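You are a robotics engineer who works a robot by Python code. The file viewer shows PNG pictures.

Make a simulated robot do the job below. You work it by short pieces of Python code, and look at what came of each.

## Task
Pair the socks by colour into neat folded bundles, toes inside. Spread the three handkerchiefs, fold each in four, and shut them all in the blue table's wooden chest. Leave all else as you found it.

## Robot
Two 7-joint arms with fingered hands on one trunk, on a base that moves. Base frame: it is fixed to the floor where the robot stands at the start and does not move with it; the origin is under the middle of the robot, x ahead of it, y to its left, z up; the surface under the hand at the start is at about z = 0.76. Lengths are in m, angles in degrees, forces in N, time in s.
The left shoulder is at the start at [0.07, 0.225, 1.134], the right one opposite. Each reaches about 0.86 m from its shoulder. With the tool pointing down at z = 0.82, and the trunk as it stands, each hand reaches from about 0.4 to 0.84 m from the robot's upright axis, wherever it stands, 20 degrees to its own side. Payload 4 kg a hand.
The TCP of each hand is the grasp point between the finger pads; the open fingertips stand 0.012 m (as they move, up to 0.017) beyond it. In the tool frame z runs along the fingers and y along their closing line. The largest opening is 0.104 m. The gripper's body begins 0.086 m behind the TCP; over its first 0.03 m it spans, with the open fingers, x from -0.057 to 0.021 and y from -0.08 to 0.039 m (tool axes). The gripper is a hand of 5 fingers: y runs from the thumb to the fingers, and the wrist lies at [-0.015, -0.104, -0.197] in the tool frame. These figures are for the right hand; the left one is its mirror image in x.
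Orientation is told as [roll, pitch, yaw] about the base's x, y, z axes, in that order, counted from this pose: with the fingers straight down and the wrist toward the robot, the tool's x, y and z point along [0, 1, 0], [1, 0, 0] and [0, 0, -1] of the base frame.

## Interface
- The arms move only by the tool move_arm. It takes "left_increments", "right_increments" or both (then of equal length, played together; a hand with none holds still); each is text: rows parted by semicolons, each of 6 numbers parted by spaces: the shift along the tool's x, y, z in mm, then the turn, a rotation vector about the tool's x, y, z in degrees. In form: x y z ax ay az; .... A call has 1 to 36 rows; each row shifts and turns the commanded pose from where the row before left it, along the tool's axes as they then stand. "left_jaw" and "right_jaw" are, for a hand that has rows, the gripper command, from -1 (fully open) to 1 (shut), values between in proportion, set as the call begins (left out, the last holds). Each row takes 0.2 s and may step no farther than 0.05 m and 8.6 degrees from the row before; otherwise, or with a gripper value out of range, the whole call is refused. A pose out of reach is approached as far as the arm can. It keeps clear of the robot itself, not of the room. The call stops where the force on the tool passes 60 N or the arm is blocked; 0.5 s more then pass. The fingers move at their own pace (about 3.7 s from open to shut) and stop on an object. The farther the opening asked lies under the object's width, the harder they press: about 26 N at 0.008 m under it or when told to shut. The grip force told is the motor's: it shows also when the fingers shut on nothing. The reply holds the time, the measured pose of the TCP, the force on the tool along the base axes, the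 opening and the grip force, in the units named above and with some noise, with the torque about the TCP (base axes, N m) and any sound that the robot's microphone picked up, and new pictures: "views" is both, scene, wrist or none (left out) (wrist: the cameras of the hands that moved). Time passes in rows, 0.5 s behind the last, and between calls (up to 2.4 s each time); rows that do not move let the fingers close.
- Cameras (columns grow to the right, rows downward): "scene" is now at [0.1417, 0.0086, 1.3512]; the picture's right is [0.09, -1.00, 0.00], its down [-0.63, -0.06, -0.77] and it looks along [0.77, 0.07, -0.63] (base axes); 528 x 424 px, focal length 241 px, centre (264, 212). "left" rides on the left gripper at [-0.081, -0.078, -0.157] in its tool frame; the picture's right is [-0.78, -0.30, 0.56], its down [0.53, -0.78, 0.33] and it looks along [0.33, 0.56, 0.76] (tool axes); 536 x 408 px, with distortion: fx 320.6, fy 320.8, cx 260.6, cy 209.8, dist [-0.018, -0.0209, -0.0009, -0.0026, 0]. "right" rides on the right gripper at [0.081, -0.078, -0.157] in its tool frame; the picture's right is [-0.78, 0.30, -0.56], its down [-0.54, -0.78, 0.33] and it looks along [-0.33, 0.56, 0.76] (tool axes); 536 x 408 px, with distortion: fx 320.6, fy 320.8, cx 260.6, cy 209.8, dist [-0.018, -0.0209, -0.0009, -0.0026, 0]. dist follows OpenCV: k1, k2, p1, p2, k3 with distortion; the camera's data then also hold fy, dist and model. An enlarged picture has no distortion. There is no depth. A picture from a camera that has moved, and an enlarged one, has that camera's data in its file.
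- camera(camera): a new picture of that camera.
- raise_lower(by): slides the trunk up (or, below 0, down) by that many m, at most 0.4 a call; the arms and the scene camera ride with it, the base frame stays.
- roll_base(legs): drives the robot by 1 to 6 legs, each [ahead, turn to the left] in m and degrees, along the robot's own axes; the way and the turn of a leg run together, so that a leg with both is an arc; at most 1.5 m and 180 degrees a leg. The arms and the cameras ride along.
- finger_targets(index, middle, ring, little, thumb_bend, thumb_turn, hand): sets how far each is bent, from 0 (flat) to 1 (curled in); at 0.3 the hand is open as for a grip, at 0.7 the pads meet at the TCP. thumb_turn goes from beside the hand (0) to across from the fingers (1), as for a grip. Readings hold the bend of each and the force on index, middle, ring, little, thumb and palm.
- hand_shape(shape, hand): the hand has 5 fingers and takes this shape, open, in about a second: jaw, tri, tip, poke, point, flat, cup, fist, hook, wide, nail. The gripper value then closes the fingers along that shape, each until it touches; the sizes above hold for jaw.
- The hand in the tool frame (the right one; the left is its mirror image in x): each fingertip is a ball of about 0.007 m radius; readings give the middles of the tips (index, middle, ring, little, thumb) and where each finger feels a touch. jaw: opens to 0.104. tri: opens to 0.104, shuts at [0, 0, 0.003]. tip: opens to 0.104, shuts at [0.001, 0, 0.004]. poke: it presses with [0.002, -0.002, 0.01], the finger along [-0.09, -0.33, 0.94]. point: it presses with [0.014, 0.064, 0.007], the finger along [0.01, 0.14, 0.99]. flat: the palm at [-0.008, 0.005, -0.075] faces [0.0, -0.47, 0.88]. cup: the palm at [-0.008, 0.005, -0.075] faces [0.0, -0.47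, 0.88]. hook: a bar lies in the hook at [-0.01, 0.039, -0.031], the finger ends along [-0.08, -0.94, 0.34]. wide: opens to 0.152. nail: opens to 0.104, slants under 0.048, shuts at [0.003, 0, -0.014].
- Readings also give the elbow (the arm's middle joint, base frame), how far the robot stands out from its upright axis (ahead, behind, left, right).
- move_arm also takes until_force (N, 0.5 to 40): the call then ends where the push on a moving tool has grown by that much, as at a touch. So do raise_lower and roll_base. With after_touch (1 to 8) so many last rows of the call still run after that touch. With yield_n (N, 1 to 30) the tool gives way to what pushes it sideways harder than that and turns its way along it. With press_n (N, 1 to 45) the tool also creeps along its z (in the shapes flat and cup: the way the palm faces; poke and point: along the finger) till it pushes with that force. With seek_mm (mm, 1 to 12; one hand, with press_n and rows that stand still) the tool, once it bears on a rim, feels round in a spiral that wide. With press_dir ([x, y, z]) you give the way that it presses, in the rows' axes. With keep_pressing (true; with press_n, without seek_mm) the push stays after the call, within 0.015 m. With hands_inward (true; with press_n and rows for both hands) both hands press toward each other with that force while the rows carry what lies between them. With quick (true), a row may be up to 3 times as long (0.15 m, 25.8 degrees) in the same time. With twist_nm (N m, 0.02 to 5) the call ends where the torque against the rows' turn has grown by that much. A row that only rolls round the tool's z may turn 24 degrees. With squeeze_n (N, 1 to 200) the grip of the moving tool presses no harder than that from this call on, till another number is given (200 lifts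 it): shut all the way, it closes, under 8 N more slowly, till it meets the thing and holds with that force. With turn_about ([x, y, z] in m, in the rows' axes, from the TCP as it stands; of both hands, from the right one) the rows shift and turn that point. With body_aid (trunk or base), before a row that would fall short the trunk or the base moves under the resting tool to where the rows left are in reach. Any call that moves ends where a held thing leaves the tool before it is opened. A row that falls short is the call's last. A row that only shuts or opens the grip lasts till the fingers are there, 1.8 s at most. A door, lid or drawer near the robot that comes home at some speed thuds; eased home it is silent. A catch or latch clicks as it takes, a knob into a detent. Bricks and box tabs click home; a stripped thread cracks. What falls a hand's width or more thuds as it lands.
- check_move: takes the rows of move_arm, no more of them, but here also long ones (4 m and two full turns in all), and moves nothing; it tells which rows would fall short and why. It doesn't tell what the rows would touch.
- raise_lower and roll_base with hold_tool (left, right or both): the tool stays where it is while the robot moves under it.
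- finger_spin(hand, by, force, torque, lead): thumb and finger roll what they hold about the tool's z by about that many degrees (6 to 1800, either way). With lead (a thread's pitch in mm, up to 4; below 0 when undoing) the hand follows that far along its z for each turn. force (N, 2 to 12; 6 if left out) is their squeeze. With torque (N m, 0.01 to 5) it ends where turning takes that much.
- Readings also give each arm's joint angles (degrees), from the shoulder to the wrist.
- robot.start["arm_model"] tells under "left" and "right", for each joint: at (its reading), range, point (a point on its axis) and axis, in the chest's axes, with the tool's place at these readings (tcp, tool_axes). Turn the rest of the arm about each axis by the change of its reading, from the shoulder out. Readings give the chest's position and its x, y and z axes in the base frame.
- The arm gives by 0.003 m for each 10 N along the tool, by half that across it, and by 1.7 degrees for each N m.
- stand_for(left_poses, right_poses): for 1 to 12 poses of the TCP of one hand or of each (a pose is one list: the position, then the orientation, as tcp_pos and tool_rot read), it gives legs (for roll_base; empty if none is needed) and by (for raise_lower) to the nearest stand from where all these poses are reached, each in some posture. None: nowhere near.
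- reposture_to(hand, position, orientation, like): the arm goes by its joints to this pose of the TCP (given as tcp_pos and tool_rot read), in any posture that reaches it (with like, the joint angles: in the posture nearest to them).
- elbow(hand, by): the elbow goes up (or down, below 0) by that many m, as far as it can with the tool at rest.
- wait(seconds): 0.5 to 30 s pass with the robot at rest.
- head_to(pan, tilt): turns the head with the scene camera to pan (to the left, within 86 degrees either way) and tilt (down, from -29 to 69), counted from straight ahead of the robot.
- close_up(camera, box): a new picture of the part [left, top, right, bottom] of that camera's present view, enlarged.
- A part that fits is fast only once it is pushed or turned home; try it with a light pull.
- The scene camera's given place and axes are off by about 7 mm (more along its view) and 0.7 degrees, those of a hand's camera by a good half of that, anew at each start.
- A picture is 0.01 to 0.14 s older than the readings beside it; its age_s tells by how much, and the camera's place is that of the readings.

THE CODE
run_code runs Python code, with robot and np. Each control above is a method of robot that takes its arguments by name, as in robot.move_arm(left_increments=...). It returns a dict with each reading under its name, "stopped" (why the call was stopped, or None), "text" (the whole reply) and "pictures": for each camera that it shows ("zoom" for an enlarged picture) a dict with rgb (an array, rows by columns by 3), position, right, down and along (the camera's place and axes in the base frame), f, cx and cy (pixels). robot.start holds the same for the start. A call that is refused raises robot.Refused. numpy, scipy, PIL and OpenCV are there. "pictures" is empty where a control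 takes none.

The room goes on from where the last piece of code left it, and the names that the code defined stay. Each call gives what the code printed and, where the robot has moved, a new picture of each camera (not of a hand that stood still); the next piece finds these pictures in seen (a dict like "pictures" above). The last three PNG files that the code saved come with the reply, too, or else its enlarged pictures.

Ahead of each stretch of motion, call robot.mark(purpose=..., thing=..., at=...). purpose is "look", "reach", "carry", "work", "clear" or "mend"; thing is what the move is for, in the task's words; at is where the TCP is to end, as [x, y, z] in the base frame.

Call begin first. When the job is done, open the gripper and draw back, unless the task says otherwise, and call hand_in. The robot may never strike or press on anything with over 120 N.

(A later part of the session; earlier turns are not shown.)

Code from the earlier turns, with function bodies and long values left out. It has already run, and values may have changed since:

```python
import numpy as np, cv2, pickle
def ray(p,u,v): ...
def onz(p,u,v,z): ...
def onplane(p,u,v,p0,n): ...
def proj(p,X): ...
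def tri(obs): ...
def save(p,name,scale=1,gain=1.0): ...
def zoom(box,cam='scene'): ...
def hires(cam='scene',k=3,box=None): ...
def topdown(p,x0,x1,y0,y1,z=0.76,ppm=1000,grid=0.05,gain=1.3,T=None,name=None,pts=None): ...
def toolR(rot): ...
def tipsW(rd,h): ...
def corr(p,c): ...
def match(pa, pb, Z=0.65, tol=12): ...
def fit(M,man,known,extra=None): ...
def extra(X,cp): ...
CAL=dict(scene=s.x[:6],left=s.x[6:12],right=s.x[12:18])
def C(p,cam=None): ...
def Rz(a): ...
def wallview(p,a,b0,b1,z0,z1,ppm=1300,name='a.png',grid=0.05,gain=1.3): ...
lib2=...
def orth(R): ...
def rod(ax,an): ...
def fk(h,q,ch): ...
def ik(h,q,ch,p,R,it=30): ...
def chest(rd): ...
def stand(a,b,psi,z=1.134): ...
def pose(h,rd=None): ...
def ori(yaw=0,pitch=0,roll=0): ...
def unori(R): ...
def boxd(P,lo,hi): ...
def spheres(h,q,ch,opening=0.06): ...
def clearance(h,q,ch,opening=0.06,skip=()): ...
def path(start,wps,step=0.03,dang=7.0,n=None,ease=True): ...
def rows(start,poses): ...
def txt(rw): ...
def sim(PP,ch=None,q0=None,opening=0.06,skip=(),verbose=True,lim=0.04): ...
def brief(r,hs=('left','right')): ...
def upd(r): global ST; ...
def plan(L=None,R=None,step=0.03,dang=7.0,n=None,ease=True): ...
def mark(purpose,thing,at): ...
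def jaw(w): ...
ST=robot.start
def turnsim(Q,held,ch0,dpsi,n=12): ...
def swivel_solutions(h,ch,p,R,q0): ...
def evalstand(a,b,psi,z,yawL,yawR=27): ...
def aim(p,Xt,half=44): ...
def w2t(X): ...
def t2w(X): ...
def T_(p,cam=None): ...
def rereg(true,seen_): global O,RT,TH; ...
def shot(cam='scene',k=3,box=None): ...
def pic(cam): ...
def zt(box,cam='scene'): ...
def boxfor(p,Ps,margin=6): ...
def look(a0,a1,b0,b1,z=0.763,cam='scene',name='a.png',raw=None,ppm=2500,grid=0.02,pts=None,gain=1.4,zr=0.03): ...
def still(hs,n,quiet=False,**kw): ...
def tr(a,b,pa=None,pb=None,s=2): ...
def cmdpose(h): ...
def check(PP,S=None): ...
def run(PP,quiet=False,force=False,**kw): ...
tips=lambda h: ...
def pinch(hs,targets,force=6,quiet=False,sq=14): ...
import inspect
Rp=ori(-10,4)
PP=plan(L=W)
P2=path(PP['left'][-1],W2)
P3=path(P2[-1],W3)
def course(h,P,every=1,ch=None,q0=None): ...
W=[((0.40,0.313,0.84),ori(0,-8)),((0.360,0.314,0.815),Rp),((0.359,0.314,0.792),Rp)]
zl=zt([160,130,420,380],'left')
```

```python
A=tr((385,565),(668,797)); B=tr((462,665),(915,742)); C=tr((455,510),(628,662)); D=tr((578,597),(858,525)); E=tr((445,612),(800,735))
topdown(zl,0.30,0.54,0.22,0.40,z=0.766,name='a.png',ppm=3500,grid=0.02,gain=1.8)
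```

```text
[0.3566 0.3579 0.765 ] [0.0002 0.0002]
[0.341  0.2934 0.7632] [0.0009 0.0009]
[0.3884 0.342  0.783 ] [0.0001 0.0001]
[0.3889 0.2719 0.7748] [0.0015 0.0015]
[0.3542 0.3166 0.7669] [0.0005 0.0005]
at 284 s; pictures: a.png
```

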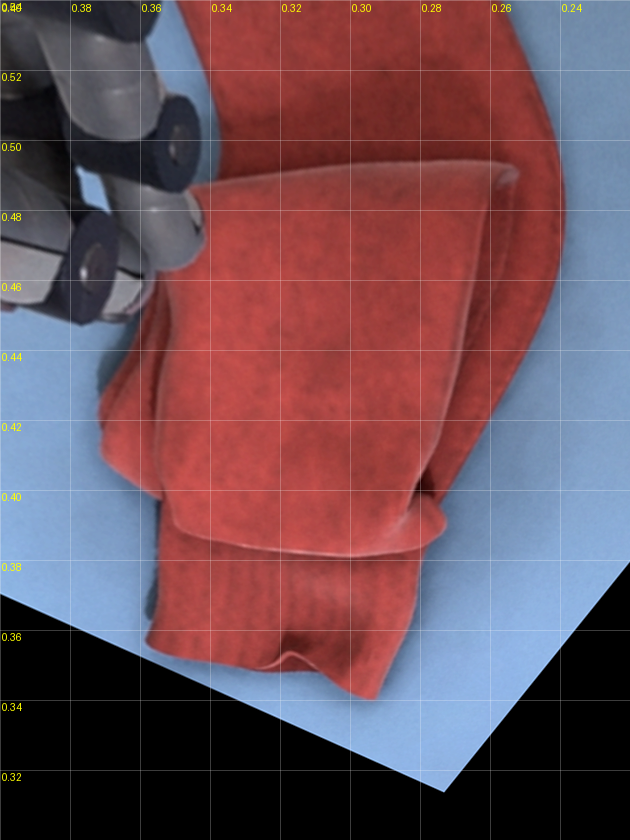

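```python
for yw in (70,80):
    Rp=ori(yw,0)
    W=[((0.385,0.318,0.86),ori(yw*0.6,-3)),((0.364,0.322,0.82),Rp),((0.364,0.322,0.78),Rp)]
    PP=plan(L=W,dang=8)
    W2=[((0.372,0.318,0.85),ori(yw,0,0)),((0.44,0.31,0.91),ori(yw,-5,0)),((0.52,0.315,0.92),ori(yw,-8,0)),((0.585,0.328,0.88),ori(yw+5,-8,0)),((0.595,0.33,0.85),ori(yw+5,-8,0))]
    P2=path(PP['left'][-1],W2)
    W3=[((0.54,0.31,0.875),ori(yw,-8)),((0.47,0.308,0.86),ori(yw-5,-4)),((0.415,0.315,0.82),ori(yw-8,0)),((0.403,0.317,0.80),ori(yw-8,0))]
    P3=path(P2[-1],W3)
    o=sim({'left':PP['left']+P2+P3},opening=0.03)
    _=course('left',PP['left']+P2+P3,2)
```

```text
left n 34 err 0.0001 q [  5.  94. -38. 129.  34. -77. 118.] elbow [0.127 0.402 1.145] max b 0.402 {'handle': (0.027, 'upper', 29), 'table': (0.038, 'thumb', 11)}
1 [0.414 0.312 0.89 ] [ -4. 132. -39. 125.  65. -10.  62.]
3 [0.401 0.315 0.879] [ 12. 120. -46. 130.  52. -32.  79.]
5 [0.389 0.317 0.865] [ 18. 115. -50. 134.  43. -47.  97.]
7 [0.374 0.32  0.848] [ 18. 109. -51. 136.  40. -65. 114.]
9 [0.364 0.322 0.823] [ 17. 101. -51. 135.  38. -79. 127.]
11 [0.364 0.322 0.78 ] [ 14.  95. -53. 131.  32. -78. 129.]
13 [0.367 0.32  0.826] [ 17. 100. -50. 135.  39. -80. 126.]
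15 [0.388 0.315 0.876] [ 22. 101. -42. 135.  50. -85. 118.]
17 [0.44 0.31 0.91] [ 27.  89. -30. 125.  56. -97. 105.]
19 [0.498 0.313 0.919] [  36.   73.  -28.  113.   50. -107.   93.]
21 [0.554 0.321 0.908] [  44.   62.  -32.   99.   42. -108.   87.]
23 [0.591 0.329 0.865] [  46.   56.  -36.   88.   36. -103.   86.]
25 [0.583 0.324 0.859] [  44.   57.  -36.   90.   37. -103.   87.]
27 [0.533 0.31  0.875] [  37.   65.  -32.  105.   43. -103.   90.]
29 [0.477 0.308 0.862] [ 23.  78. -29. 119.  45. -95.  98.]
31 [0.428 0.313 0.834] [ 10.  91. -33. 128.  41. -82. 110.]
33 [0.403 0.317 0.8  ] [  5.  94. -38. 129.  34. -77. 118.]
left n 36 err 0.0001 q [ 17.  88. -46. 127.  37. -86. 122.] elbow [0.132 0.401 1.117] max b 0.402 {'wall': (0.036, 'cam', 26), 'handle': (0.029, 'upper', 20), 'table': (0.038, 'thumb', 13)}
1 [0.416 0.311 0.891] [ -6. 133. -38. 124.  66.  -8.  62.]
3 [0.405 0.314 0.882] [ 10. 122. -44. 129.  54. -30.  78.]
5 [0.394 0.316 0.871] [ 15. 117. -47. 133.  47. -45.  94.]
7 [0.384 0.318 0.858] [ 16. 112. -47. 135.  43. -59. 108.]
9 [0.371 0.321 0.844] [ 15. 104. -45. 135.  44. -77. 123.]
11 [0.364 0.322 0.821] [ 14.  96. -44. 133.  43. -87. 132.]
13 [0.364 0.322 0.78 ] [ 11.  91. -47. 129.  36. -87. 134.]
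15 [0.367 0.32  0.826] [ 14.  96. -43. 133.  44. -89. 131.]
17 [0.388 0.315 0.876] [ 20.  96. -36. 133.  53. -94. 125.]
19 [0.44 0.31 0.91] [  27.   83.  -27.  124.   55. -107.  112.]
21 [0.498 0.313 0.919] [  43.   72.  -36.  111.   51. -111.  103.]
23 [0.554 0.321 0.908] [  50.   62.  -39.   97.   44. -112.   97.]
25 [0.591 0.329 0.865] [  51.   56.  -42.   85.   38. -106.   97.]
27 [0.583 0.324 0.859] [  49.   57.  -42.   88.   39. -106.   97.]
29 [0.533 0.31  0.875] [  43.   65.  -39.  103.   45. -107.  101.]
31 [0.477 0.308 0.862] [  32.   76.  -38.  117.   46. -102.  107.]
33 [0.428 0.313 0.834] [ 22.  86. -42. 126.  42. -93. 116.]
35 [0.403 0.317 0.8  ] [ 17.  88. -46. 127.  37. -86. 122.]
at 284 s; pictures: none, as the robot has not moved
```

```python
print(pose('left')[0], ST['clock'])
Rp=ori(73,0)
mark('mend','red socks: upper cuff',[0.361,0.320,0.776])
W=[((0.385,0.318,0.86),ori(44,-3)),((0.361,0.320,0.82),Rp),((0.361,0.320,0.792),Rp)]
r=run(plan(L=W,dang=8),left_jaw=jaw(0.052))
zs=look(0.31,0.52,0.22,0.38,name=None,raw='b.png',gain=2.0,zr=0.045)
zl=zt([160,130,420,380],'left'); save(zl,'c.png',2,1.8)
print(np.round(tips('left'),4))
```

```text
[0.4244 0.3095 0.8953] 282.9
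Traceback (most recent call last):
  File "code100", line 5, in <module>
    r=run(plan(L=W,dang=8),left_jaw=jaw(0.052))
  File "code30", line 13, in run
    r=upd(robot.move_arm(**{h+'_increments':txt(rows(S[h],p)) for h,p in PP.items()},**kw))
          ~~~~~~~~~~~~~~^^^^^^^^^^^^^^^^^^^^^^^^^^^^^^^^^^^^^^^^^^^^^^^^^^^^^^^^^^^^^^^^^^
Refused: row 8 steps farther than a row can; nothing moved
at 285 s; pictures: scene
```

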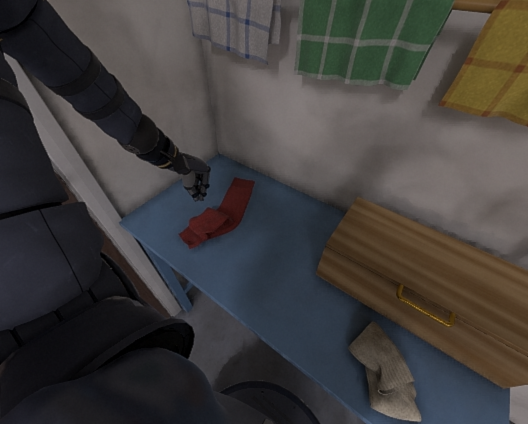

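```python
r=run(plan(L=W,dang=6.5),left_jaw=jaw(0.052))
zs=look(0.31,0.52,0.22,0.38,name=None,raw='b.png',gain=2.0,zr=0.045)
zl=zt([160,130,420,380],'left'); save(zl,'c.png',2,1.8)
print(np.round(tips('left'),4))
```

```text
t 289.6 stopped None {}
  left [0.3605 0.3213 0.7915] [72.7 -0.   0. ] F [-0.8, -0.2, 1.3] w 0.0521 g 0.1 [0.0, 0.0, 0.0, 0.0, 0.0, 0.1] elb [0.121 0.401 1.156] q [12.9, 95.8, -50.8, 132.4, 34.3, -80.6, 130.6]
Traceback (most recent call last):
  File "code101", line 2, in <module>
    zs=look(0.31,0.52,0.22,0.38,name=None,raw='b.png',gain=2.0,zr=0.045)
  File "code21", line 12, in look
    p=pic(cam); bx=boxfor(p,[[a,b,zz] for a in(a0,a1) for b in(b0,b1) for zz in(z,z+zr)])
  File "code21", line 5, in pic
    def pic(cam): return T_(robot.camera(camera=cam)['pictures'][cam],cam)
                         ~~^^^^^^^^^^^^^^^^^^^^^^^^^^^^^^^^^^^^^^^^^^^^^^^
  File "code20", line 6, in T_
    q=p if p.get('done') else C(p,cam)
                              ~^^^^^^^
TypeError: 'numpy.ndarray' object is not callable
at 290 s; pictures: scene, left
```

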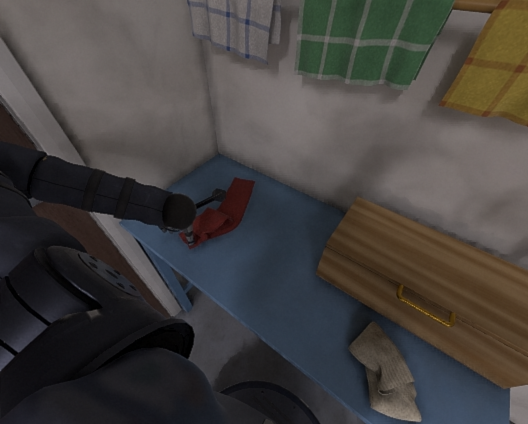

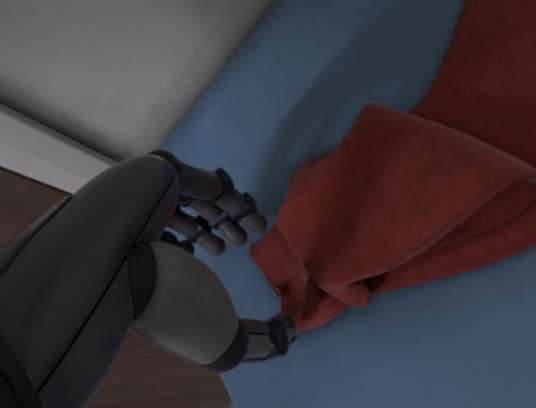

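```python
import linecache
ks=[k for k in linecache.cache if str(k).startswith('code')]
def C(p,cam=None): 
    q=corr(p,CAL[cam or p['cam']]); q['cam']=cam or p['cam']; return q
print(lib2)
zs=look(0.31,0.52,0.22,0.38,name=None,raw='b.png',gain=2.0,zr=0.045)
zl=zt([160,130,420,380],'left'); save(zl,'c.png',2,1.8)
print(np.round(tips('left'),4))
```

```text
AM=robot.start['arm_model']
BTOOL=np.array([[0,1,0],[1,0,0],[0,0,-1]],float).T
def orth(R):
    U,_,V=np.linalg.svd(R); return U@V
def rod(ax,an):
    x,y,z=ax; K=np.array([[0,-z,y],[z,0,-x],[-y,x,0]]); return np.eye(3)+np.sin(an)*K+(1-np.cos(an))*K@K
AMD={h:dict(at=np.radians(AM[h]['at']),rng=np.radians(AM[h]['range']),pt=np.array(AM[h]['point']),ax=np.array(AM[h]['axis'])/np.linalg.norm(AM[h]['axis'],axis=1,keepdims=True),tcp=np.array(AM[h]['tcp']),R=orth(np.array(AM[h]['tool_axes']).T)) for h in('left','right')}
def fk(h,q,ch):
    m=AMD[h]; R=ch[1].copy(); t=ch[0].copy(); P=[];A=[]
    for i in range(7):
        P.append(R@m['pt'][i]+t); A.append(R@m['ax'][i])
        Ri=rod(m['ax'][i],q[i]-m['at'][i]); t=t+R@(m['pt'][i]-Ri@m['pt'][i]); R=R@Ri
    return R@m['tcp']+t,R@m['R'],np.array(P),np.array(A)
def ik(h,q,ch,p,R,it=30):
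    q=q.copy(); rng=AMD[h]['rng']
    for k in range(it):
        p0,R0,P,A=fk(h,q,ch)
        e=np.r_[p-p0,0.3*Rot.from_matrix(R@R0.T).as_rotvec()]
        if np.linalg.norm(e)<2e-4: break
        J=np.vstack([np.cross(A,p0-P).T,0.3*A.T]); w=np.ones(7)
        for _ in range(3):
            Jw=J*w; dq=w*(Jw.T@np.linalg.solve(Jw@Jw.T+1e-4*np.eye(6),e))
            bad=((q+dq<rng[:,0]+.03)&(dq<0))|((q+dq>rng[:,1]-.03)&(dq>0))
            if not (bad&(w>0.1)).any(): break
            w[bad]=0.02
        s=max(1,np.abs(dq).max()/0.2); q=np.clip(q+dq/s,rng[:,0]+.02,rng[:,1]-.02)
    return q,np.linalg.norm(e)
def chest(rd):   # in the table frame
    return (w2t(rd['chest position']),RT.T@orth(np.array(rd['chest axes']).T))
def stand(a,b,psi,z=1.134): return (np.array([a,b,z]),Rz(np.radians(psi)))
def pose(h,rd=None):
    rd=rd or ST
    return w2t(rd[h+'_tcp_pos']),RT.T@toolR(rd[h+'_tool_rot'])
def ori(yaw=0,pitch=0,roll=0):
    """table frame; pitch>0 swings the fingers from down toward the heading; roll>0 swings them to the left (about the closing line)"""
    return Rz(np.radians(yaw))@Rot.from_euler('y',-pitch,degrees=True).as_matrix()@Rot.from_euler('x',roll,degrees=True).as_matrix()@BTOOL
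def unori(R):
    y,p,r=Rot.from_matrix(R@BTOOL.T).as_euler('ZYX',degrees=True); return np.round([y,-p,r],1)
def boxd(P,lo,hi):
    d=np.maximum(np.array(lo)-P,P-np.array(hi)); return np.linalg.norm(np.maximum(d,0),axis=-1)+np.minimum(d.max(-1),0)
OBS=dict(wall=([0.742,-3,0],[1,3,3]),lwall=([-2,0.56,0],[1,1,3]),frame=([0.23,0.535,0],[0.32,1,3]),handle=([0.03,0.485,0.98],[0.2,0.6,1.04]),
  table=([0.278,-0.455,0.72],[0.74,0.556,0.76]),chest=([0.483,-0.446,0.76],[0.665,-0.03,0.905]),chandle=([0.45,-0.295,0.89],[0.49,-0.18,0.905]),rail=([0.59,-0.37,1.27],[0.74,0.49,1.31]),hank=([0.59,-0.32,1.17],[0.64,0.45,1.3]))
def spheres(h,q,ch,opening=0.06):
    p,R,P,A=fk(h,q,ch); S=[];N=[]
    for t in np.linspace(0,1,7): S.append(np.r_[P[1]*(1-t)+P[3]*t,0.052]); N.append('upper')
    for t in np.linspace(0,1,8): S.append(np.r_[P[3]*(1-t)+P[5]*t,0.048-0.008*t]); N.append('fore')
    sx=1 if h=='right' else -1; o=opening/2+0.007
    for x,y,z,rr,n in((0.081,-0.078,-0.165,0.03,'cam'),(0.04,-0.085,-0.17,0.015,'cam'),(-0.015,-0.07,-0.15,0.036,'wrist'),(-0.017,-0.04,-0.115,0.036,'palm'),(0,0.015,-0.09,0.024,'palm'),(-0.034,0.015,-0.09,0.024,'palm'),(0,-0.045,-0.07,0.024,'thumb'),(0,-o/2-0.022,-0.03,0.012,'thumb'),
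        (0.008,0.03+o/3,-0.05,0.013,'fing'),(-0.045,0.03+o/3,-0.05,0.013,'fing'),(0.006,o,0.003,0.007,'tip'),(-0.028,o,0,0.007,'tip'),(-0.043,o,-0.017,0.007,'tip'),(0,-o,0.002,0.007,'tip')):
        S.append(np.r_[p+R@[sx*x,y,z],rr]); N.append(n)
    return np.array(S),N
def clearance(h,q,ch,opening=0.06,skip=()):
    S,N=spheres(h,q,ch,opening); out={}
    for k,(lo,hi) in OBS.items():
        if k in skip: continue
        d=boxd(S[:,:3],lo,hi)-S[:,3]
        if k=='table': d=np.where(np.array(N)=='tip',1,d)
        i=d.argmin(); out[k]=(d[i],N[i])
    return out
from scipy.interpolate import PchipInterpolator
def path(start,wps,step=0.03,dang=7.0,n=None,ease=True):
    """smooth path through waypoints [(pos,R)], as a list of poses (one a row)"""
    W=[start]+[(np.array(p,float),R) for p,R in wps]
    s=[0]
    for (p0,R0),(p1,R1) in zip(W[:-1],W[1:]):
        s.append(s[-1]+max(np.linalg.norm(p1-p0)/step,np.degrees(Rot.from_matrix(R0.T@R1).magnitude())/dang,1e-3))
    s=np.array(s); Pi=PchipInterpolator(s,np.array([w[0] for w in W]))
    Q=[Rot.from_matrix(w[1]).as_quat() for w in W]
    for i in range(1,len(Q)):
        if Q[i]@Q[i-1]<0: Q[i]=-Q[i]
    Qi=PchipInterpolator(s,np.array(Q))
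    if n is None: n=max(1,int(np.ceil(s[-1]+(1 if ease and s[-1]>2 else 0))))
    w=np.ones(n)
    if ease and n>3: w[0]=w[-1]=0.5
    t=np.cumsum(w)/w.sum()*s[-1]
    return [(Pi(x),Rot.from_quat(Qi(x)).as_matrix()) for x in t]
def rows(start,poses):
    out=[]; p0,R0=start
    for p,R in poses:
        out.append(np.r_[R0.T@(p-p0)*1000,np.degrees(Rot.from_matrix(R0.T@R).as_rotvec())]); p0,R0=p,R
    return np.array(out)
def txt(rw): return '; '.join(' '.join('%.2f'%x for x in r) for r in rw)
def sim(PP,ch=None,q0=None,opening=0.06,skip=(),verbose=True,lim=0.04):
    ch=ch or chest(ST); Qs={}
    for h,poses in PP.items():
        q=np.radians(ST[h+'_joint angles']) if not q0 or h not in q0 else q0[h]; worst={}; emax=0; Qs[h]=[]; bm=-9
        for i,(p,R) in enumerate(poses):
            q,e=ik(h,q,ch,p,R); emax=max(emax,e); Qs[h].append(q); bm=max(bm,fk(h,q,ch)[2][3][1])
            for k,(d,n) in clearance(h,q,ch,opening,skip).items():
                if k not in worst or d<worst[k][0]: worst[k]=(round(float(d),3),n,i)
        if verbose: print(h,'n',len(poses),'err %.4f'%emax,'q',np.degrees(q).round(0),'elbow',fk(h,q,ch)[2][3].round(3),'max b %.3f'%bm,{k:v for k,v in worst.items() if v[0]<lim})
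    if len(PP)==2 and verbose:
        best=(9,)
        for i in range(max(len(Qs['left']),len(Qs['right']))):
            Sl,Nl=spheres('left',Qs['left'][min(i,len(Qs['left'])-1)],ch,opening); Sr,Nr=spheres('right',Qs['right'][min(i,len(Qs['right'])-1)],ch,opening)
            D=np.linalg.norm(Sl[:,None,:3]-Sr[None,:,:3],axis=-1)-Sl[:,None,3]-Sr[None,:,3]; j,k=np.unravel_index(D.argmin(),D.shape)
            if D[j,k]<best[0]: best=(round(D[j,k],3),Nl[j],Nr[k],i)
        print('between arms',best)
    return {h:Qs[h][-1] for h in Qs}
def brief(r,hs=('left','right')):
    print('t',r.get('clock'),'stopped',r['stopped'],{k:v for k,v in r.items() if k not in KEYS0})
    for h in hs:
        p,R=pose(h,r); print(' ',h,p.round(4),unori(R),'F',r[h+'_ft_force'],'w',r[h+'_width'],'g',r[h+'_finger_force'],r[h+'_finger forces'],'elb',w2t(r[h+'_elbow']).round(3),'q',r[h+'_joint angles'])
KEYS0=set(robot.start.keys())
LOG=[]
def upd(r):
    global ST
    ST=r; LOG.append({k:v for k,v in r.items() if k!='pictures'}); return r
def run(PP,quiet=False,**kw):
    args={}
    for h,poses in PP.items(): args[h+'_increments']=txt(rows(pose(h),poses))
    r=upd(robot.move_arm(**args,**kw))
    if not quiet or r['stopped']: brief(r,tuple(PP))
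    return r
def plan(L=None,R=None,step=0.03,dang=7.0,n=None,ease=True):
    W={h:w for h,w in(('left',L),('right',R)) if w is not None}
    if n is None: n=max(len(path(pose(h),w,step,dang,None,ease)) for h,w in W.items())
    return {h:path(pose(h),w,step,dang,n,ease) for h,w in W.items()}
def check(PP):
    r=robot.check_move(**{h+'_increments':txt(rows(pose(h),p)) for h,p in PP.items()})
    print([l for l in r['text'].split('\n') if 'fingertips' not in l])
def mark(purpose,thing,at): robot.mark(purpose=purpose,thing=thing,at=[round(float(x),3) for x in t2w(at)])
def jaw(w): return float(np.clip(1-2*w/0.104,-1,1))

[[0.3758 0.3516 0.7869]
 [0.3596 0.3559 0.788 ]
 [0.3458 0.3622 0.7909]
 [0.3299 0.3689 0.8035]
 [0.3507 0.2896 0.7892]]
at 290 s; pictures: b.png, c.png
```

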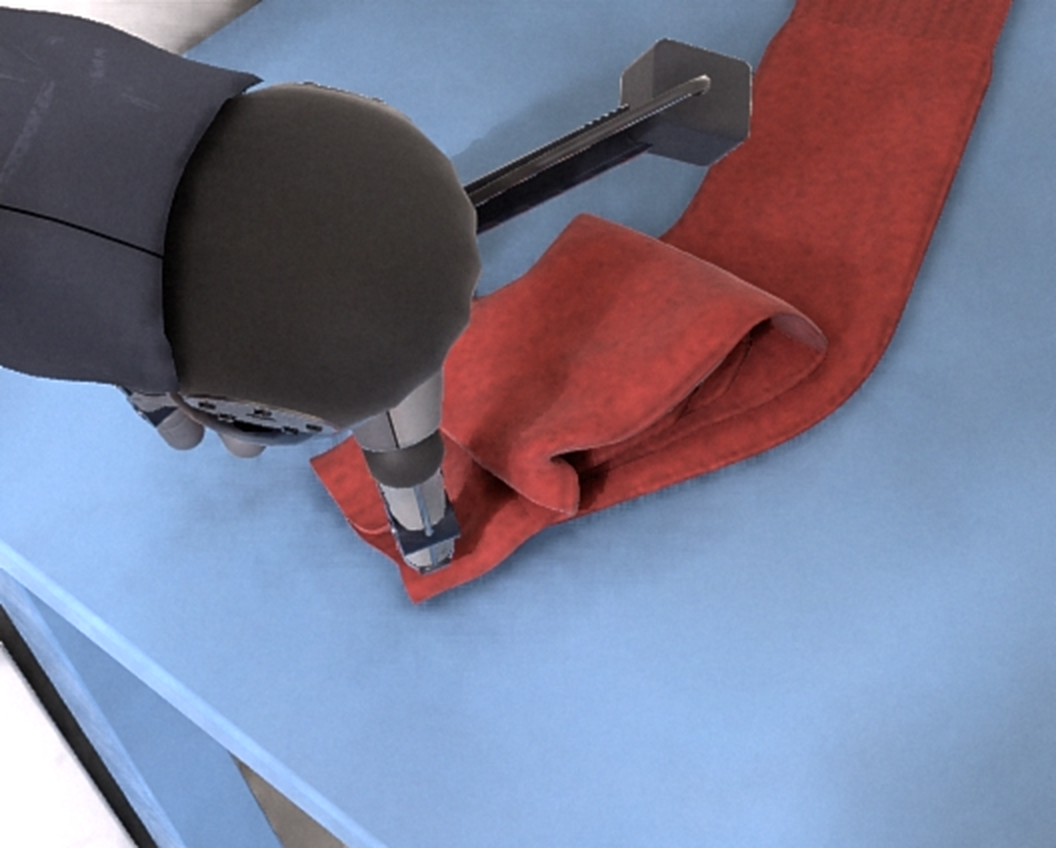

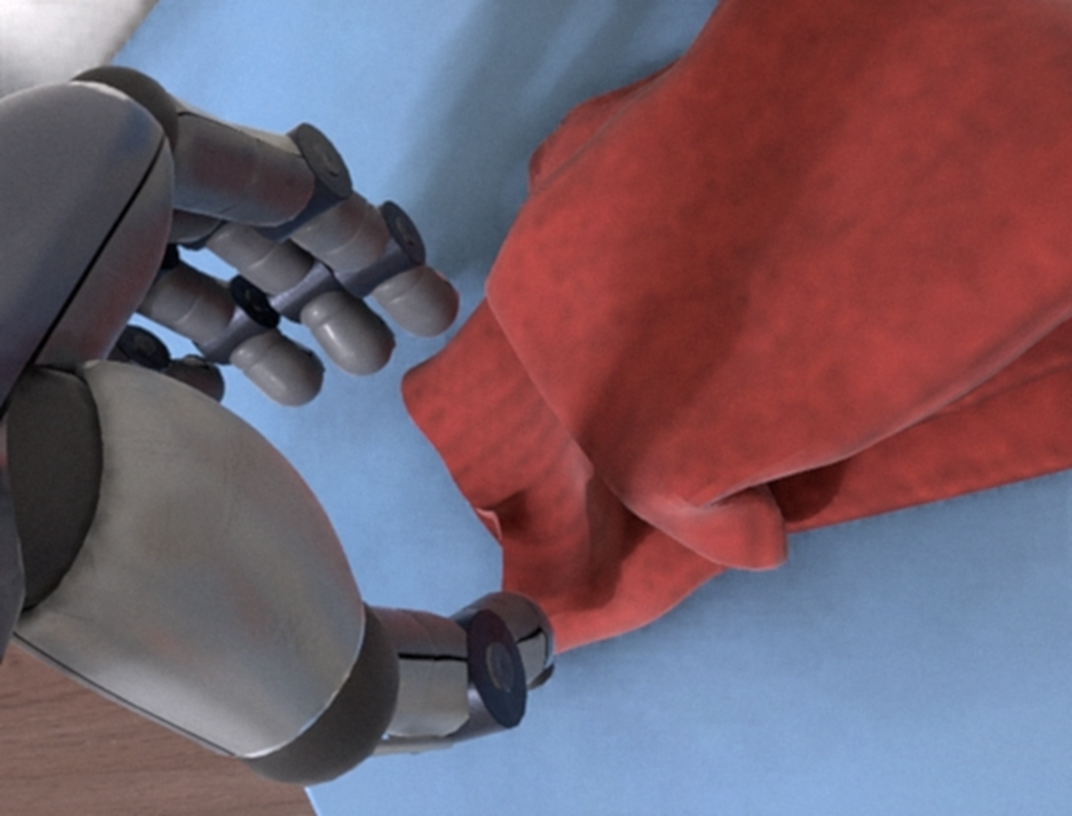

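```python
r=pinch('left',((0.363,0.3215,0.779),Rp),force=6,sq=14)
mark('mend','red socks: upper cuff',[0.40,0.315,0.87])
r=run(plan(L=[((0.37,0.32,0.835),ori(73,0)),((0.40,0.315,0.875),ori(73,-2))]))
zs=look(0.31,0.56,0.22,0.38,name=None,raw='b.png',gain=2.0,zr=0.13)
zl=zt([160,130,536,408],'left'); save(zl,'c.png',2,1.8)
```

```text
t 294.2 stopped None {}
  left [0.3636 0.321  0.7729] [73.2 -0.1 -0.2] F [-0.1, -2.9, 2.9] w 0.0 g 14.1 [0.1, 0.0, 0.0, 0.1, 0.0, 0.0] elb [0.125 0.402 1.137] q [11.9, 92.5, -51.4, 129.8, 32.1, -80.6, 130.8]
left [[-0.0062, 0.0028, 0.0044], [0.0109, 0.002, 0.0055], [0.0274, 0.0006, 0.0005], [0.0428, 0.0026, -0.0115], [0.0003, -0.0108, 0.0035]]
t 295.9 stopped None {}
  left [0.4017 0.3148 0.8751] [72.8 -1.9  0.5] F [-0.8, -0.4, -2.3] w 0.0 g 14.1 [0.0, 0.0, 0.0, 0.0, 0.1, 0.1] elb [0.118 0.401 1.162] q [21.7, 96.0, -37.9, 131.6, 51.6, -89.8, 117.1]
at 296 s; pictures: scene, left, b.png, c.png
```

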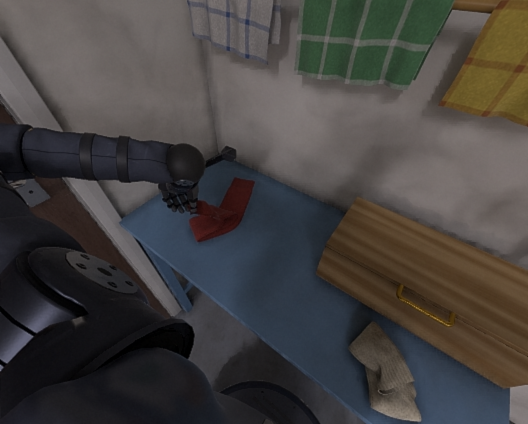

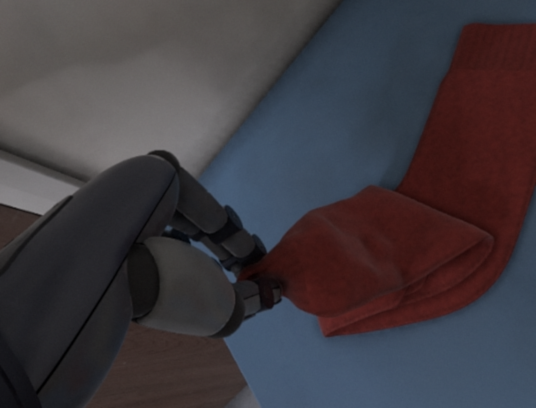

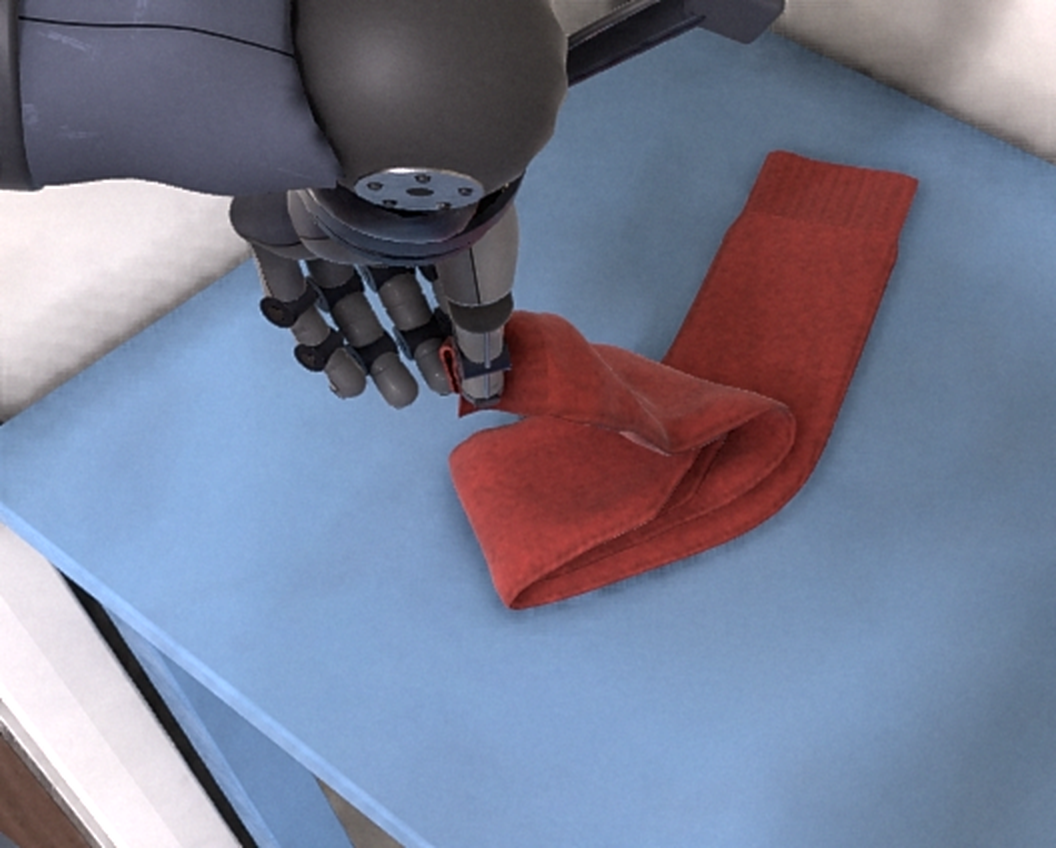

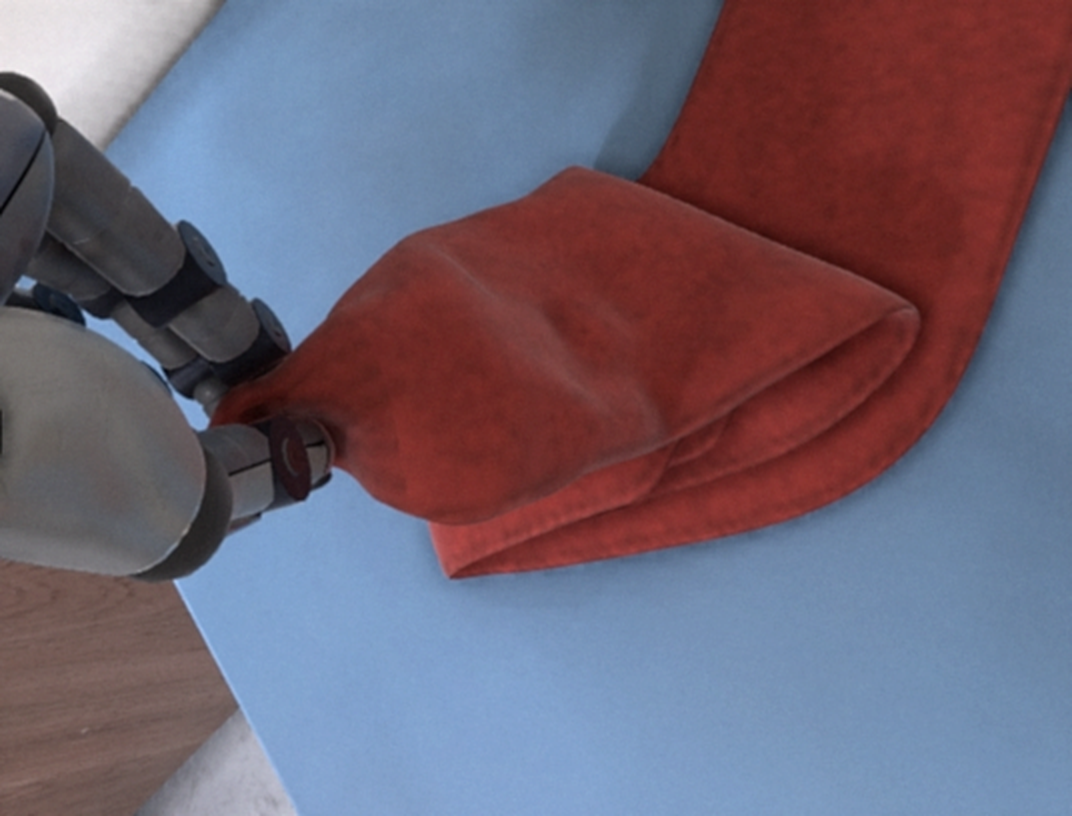

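```python
W2=[((0.45,0.31,0.915),ori(73,-5,6)),((0.51,0.312,0.922),ori(75,-8,14)),((0.555,0.318,0.90),ori(76,-8,18)),((0.562,0.32,0.872),ori(76,-8,18))]
PP=plan(L=W2,step=0.025); o=sim(PP,opening=0.02)
mark('mend','red socks: upper leg',W2[-1][0])
r=run(PP)
zs=look(0.36,0.62,0.22,0.38,name=None,raw='b.png',gain=2.0,zr=0.13)
zl=zt([160,130,536,408],'left'); save(zl,'c.png',2,1.8)
```

```text
left n 10 err 0.0002 q [  75.   58.  -77.   82.   54. -107.   89.] elbow [0.297 0.341 1.089] max b 0.402 {'wall': (0.035, 'cam', 9), 'handle': (0.029, 'upper', 2), 'hank': (0.028, 'fore', 7)}
t 298.6 stopped None {}
  left [0.5626 0.3208 0.8728] [76.2 -7.9 17.7] F [1.0, -0.2, 1.6] w 0.0 g 14.2 [0.0, 0.1, 0.0, 0.0, 0.0, 0.0] elb [0.295 0.338 1.073] q [68.9, 57.3, -68.7, 82.2, 50.1, -110.1, 86.6]
at 299 s; pictures: scene, left, b.png, c.png
```

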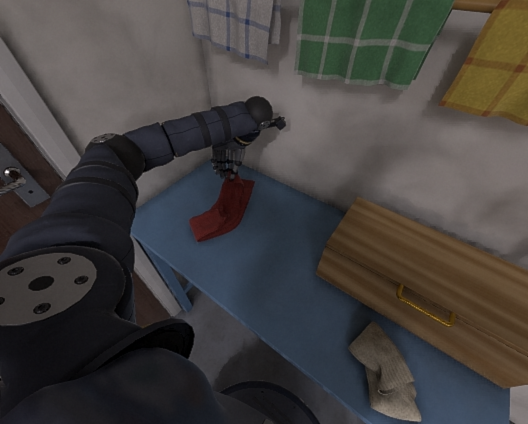

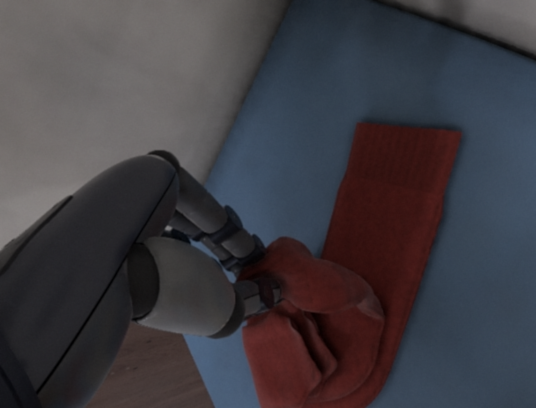

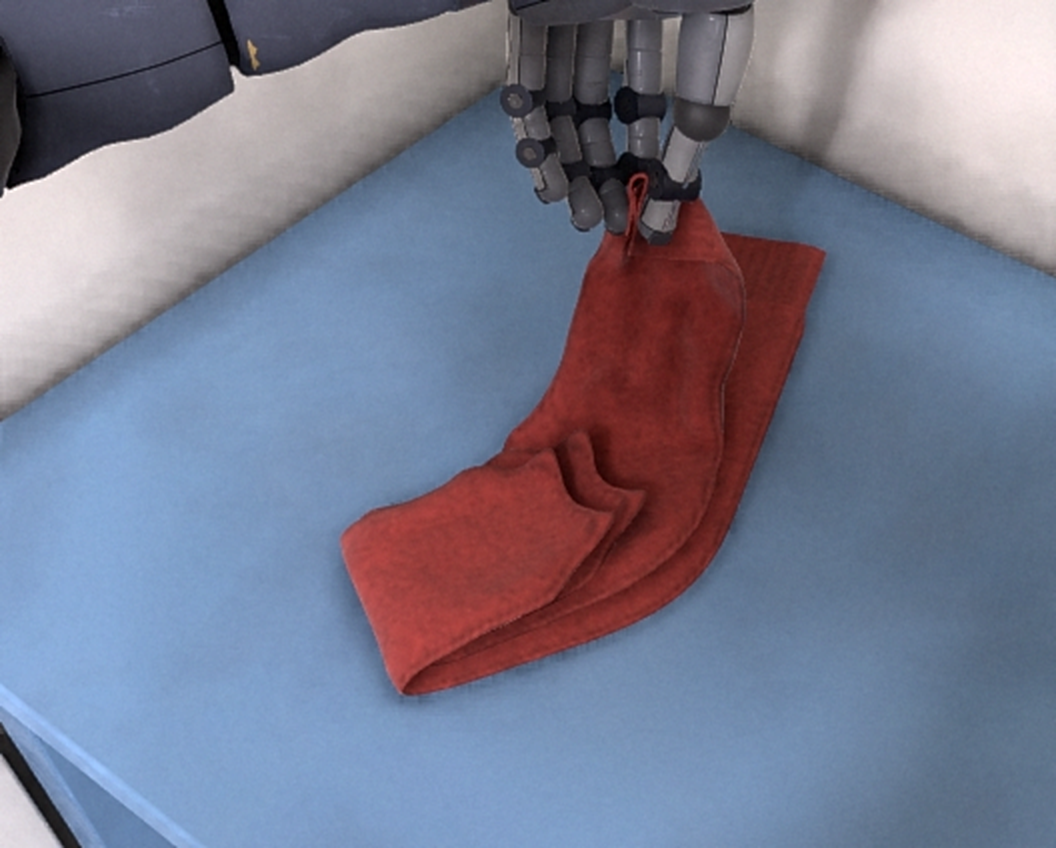

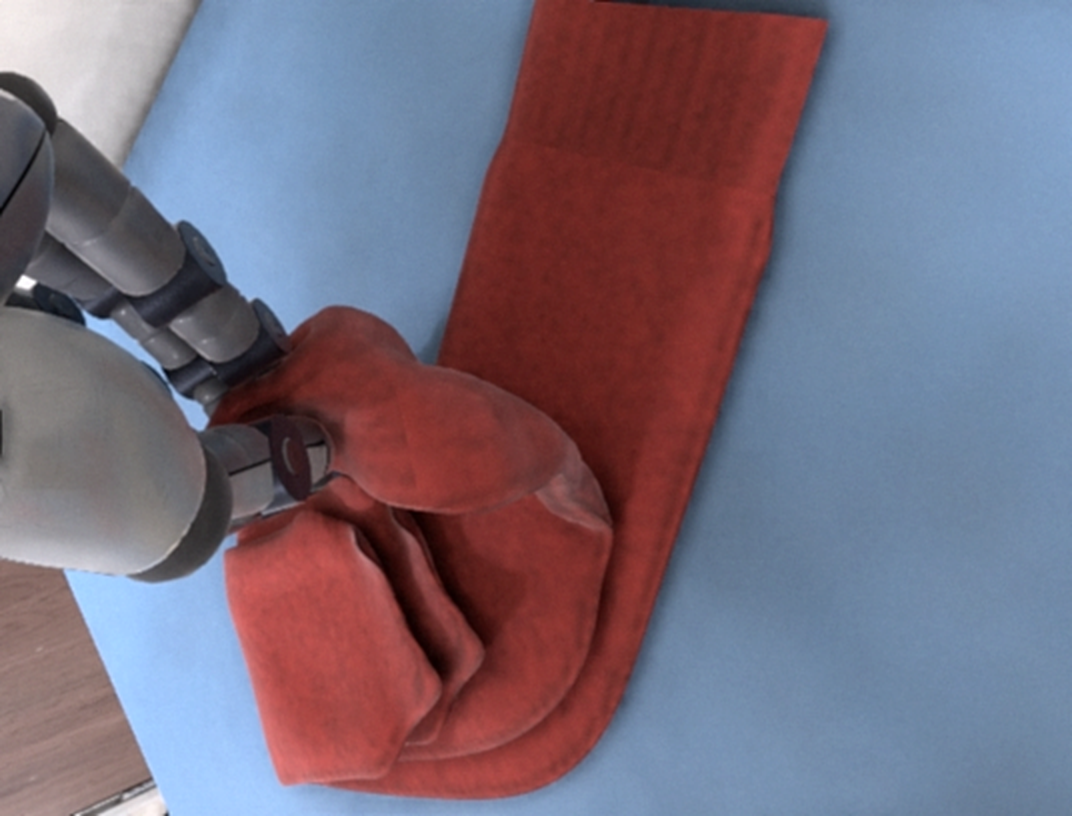

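```python
W3=[((0.52,0.314,0.878),ori(75,-6,12)),((0.46,0.311,0.865),ori(73,-3,4)),((0.415,0.315,0.828),ori(71,0,0)),((0.403,0.317,0.804),ori(70,0,0))]
PP=plan(L=W3,step=0.025); o=sim(PP,opening=0.02)
mark('work','red socks: fold the upper leg over the toes',W3[-1][0])
r=run(PP)
zs=look(0.34,0.58,0.22,0.38,name=None,raw='b.png',gain=2.0,zr=0.06)
zl=zt([160,100,536,408],'left'); save(zl,'c.png',2,1.8)
```

```text
left n 9 err 0.0000 q [ 46.  90. -75. 128.  37. -85. 121.] elbow [0.13  0.401 1.125] max b 0.401 {'handle': (0.039, 'upper', 4)}
t 301.2 stopped None {}
  left [0.4033 0.3175 0.8036] [69.8  0.1  0.1] F [0.2, 0.0, 0.0] w 0.0 g 13.4 [0.0, 0.0, 0.1, 0.0, 0.0, 0.1] elb [0.13  0.402 1.125] q [44.3, 89.8, -73.4, 128.0, 36.9, -84.6, 120.6]
at 302 s; pictures: scene, left, b.png, c.png
```

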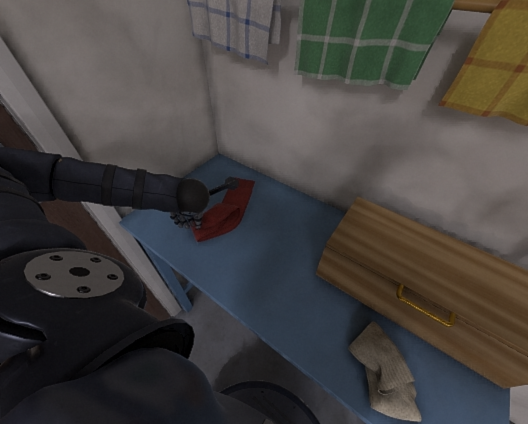

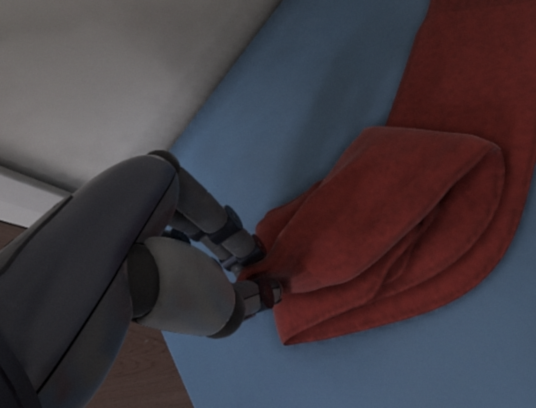

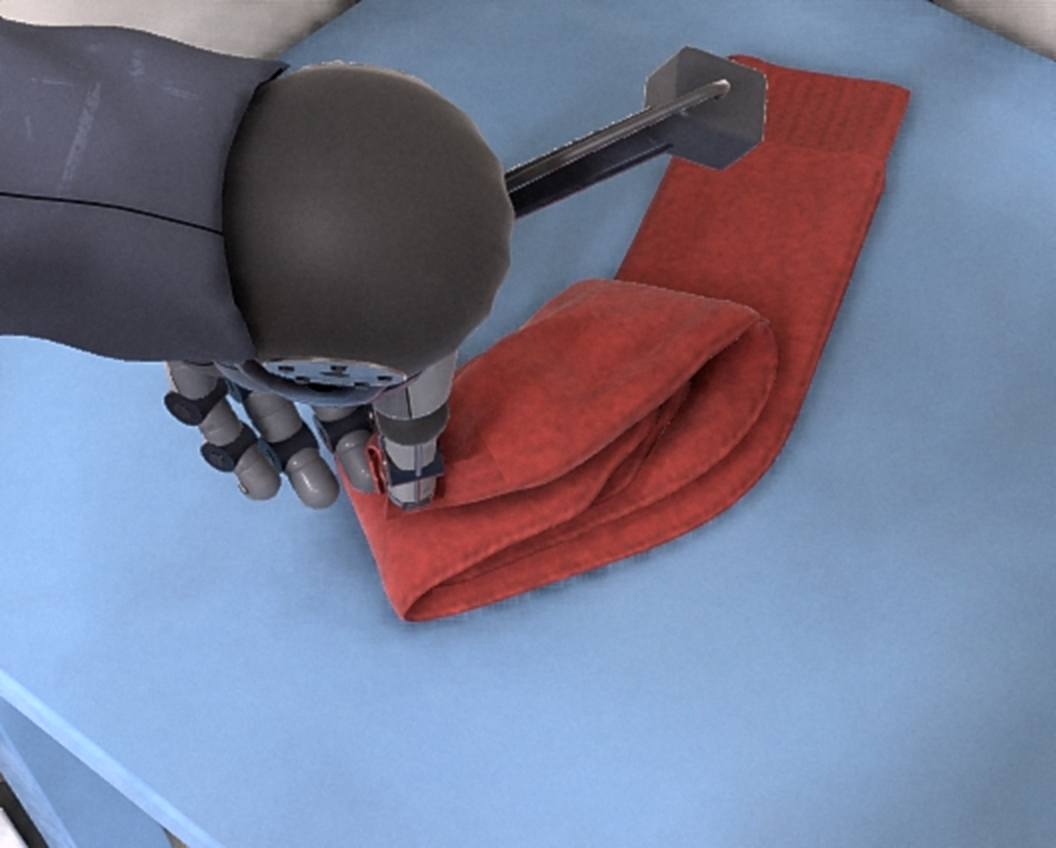

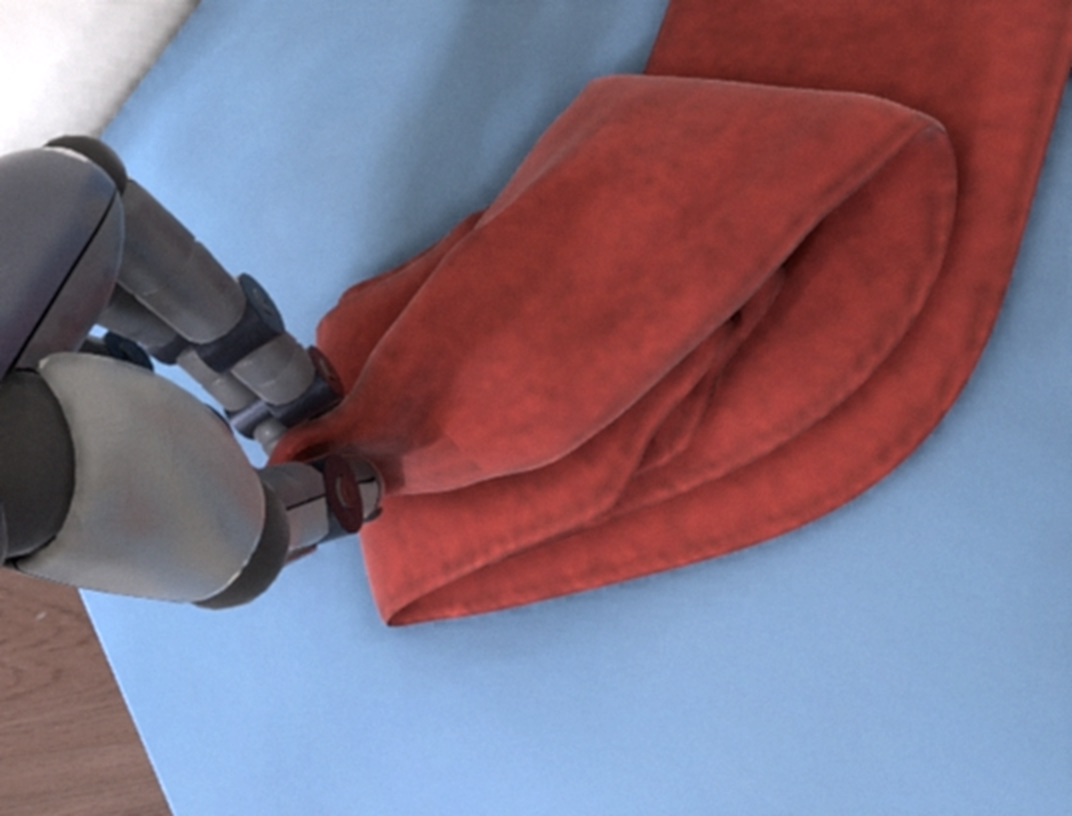

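```python
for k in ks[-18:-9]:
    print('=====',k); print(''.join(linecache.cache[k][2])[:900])
print(onz(zs,908/2,90/2,0.765),onz(zs,738/2,55/2,0.765))
```

```text
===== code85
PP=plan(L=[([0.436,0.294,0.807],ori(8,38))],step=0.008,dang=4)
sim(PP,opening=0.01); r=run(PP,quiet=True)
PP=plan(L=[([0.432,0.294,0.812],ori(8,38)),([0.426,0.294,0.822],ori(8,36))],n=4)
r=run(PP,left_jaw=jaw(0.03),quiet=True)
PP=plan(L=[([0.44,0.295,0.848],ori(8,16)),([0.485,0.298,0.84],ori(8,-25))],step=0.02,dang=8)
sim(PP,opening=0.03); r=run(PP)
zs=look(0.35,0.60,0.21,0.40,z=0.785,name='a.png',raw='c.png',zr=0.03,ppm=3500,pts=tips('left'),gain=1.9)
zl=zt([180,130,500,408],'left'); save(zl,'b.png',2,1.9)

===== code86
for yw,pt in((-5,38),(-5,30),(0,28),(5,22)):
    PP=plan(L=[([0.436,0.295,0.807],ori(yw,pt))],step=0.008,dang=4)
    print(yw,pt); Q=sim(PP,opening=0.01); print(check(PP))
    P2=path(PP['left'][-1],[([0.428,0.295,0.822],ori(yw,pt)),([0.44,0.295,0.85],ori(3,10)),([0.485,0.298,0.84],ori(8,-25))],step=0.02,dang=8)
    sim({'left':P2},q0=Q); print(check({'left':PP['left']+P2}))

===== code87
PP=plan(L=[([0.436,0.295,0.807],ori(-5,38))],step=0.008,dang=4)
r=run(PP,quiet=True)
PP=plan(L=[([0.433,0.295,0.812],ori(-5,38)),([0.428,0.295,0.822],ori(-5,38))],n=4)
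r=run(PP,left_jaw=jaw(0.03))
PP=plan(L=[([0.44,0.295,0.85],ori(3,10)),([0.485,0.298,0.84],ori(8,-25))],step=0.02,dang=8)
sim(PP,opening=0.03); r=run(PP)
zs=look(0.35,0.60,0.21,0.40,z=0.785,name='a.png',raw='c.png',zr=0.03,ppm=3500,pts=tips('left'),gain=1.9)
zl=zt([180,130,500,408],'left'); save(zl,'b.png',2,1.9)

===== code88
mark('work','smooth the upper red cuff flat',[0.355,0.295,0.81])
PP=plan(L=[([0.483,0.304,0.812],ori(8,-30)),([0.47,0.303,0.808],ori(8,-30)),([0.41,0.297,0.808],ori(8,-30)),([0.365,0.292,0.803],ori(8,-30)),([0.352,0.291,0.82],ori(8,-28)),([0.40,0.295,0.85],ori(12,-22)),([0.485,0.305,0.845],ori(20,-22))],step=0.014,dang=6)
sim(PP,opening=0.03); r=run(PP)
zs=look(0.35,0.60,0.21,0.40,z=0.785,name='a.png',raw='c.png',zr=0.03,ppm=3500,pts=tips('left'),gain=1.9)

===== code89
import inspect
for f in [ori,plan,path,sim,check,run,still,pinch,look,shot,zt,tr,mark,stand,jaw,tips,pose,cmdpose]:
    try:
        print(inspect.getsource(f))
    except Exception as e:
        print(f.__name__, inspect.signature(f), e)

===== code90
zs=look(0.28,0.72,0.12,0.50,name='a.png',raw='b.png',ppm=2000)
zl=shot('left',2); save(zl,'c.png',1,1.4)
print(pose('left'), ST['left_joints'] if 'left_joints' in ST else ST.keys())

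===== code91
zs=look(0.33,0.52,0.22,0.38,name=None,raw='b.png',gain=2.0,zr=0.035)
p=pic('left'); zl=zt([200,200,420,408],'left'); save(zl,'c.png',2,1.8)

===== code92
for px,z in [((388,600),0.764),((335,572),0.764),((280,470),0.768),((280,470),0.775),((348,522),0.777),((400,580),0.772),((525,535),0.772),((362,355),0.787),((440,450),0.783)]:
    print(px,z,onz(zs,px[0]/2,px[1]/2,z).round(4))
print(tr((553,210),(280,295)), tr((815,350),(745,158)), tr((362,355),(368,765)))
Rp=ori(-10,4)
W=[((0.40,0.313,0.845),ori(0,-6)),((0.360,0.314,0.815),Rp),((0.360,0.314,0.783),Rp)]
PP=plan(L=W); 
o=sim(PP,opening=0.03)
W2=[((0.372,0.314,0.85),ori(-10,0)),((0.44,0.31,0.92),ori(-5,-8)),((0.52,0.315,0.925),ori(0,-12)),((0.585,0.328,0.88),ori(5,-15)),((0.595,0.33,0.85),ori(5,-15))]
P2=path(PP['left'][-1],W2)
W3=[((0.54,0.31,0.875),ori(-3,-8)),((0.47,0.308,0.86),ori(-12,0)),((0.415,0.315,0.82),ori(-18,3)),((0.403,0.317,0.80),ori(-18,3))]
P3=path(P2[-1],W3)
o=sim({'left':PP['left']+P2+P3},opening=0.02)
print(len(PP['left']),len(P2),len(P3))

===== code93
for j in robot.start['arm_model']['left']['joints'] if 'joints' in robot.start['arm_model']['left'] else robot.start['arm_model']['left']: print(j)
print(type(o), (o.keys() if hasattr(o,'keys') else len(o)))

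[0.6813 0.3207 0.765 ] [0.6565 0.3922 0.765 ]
at 302 s; pictures: none, as the robot has not moved
```

```python
mark('clear','red socks: upper cuff',[0.402,0.317,0.83])
r=run(plan(L=[((0.402,0.317,0.801),ori(70,0)),((0.401,0.317,0.803),ori(70,0))],n=6),left_jaw=jaw(0.052),quiet=True)
mark('reach','cuff of the lower red sock',[0.645,0.344,0.776])
PP=plan(L=[((0.401,0.317,0.835),ori(70,0)),((0.47,0.32,0.86),ori(55,-3)),((0.59,0.33,0.835),ori(30,-2)),((0.638,0.342,0.803),ori(21,0))],step=0.03,dang=6)
sim(PP,opening=0.05); r=run(PP,left_jaw=jaw(0.052))
zs=look(0.35,0.70,0.21,0.42,z=0.775,name=None,raw='c.png',zr=0.03,gain=1.9)
zl=look(0.57,0.71,0.28,0.42,z=0.766,cam='left',name='a.png',raw='b.png',pts=tips('left'),ppm=4000,gain=2)
```

```text
left n 11 err 0.0000 q [ 55.  67. -65.  82.  53. -51.  45.] elbow [0.234 0.368 1.059] max b 0.402 {'handle': (0.037, 'upper', 6)}
t 305.9 stopped None {}
  left [0.6379 0.3404 0.8016] [20.9 -0.2  0. ] F [-1.2, -0.1, 0.2] w 0.0521 g 0.0 [0.0, 0.0, 0.0, 0.1, 0.1, 0.0] elb [0.235 0.368 1.062] q [56.1, 67.5, -67.7, 81.9, 53.0, -50.4, 45.9]
at 306 s; pictures: scene, left, c.png, a.png, b.png
```

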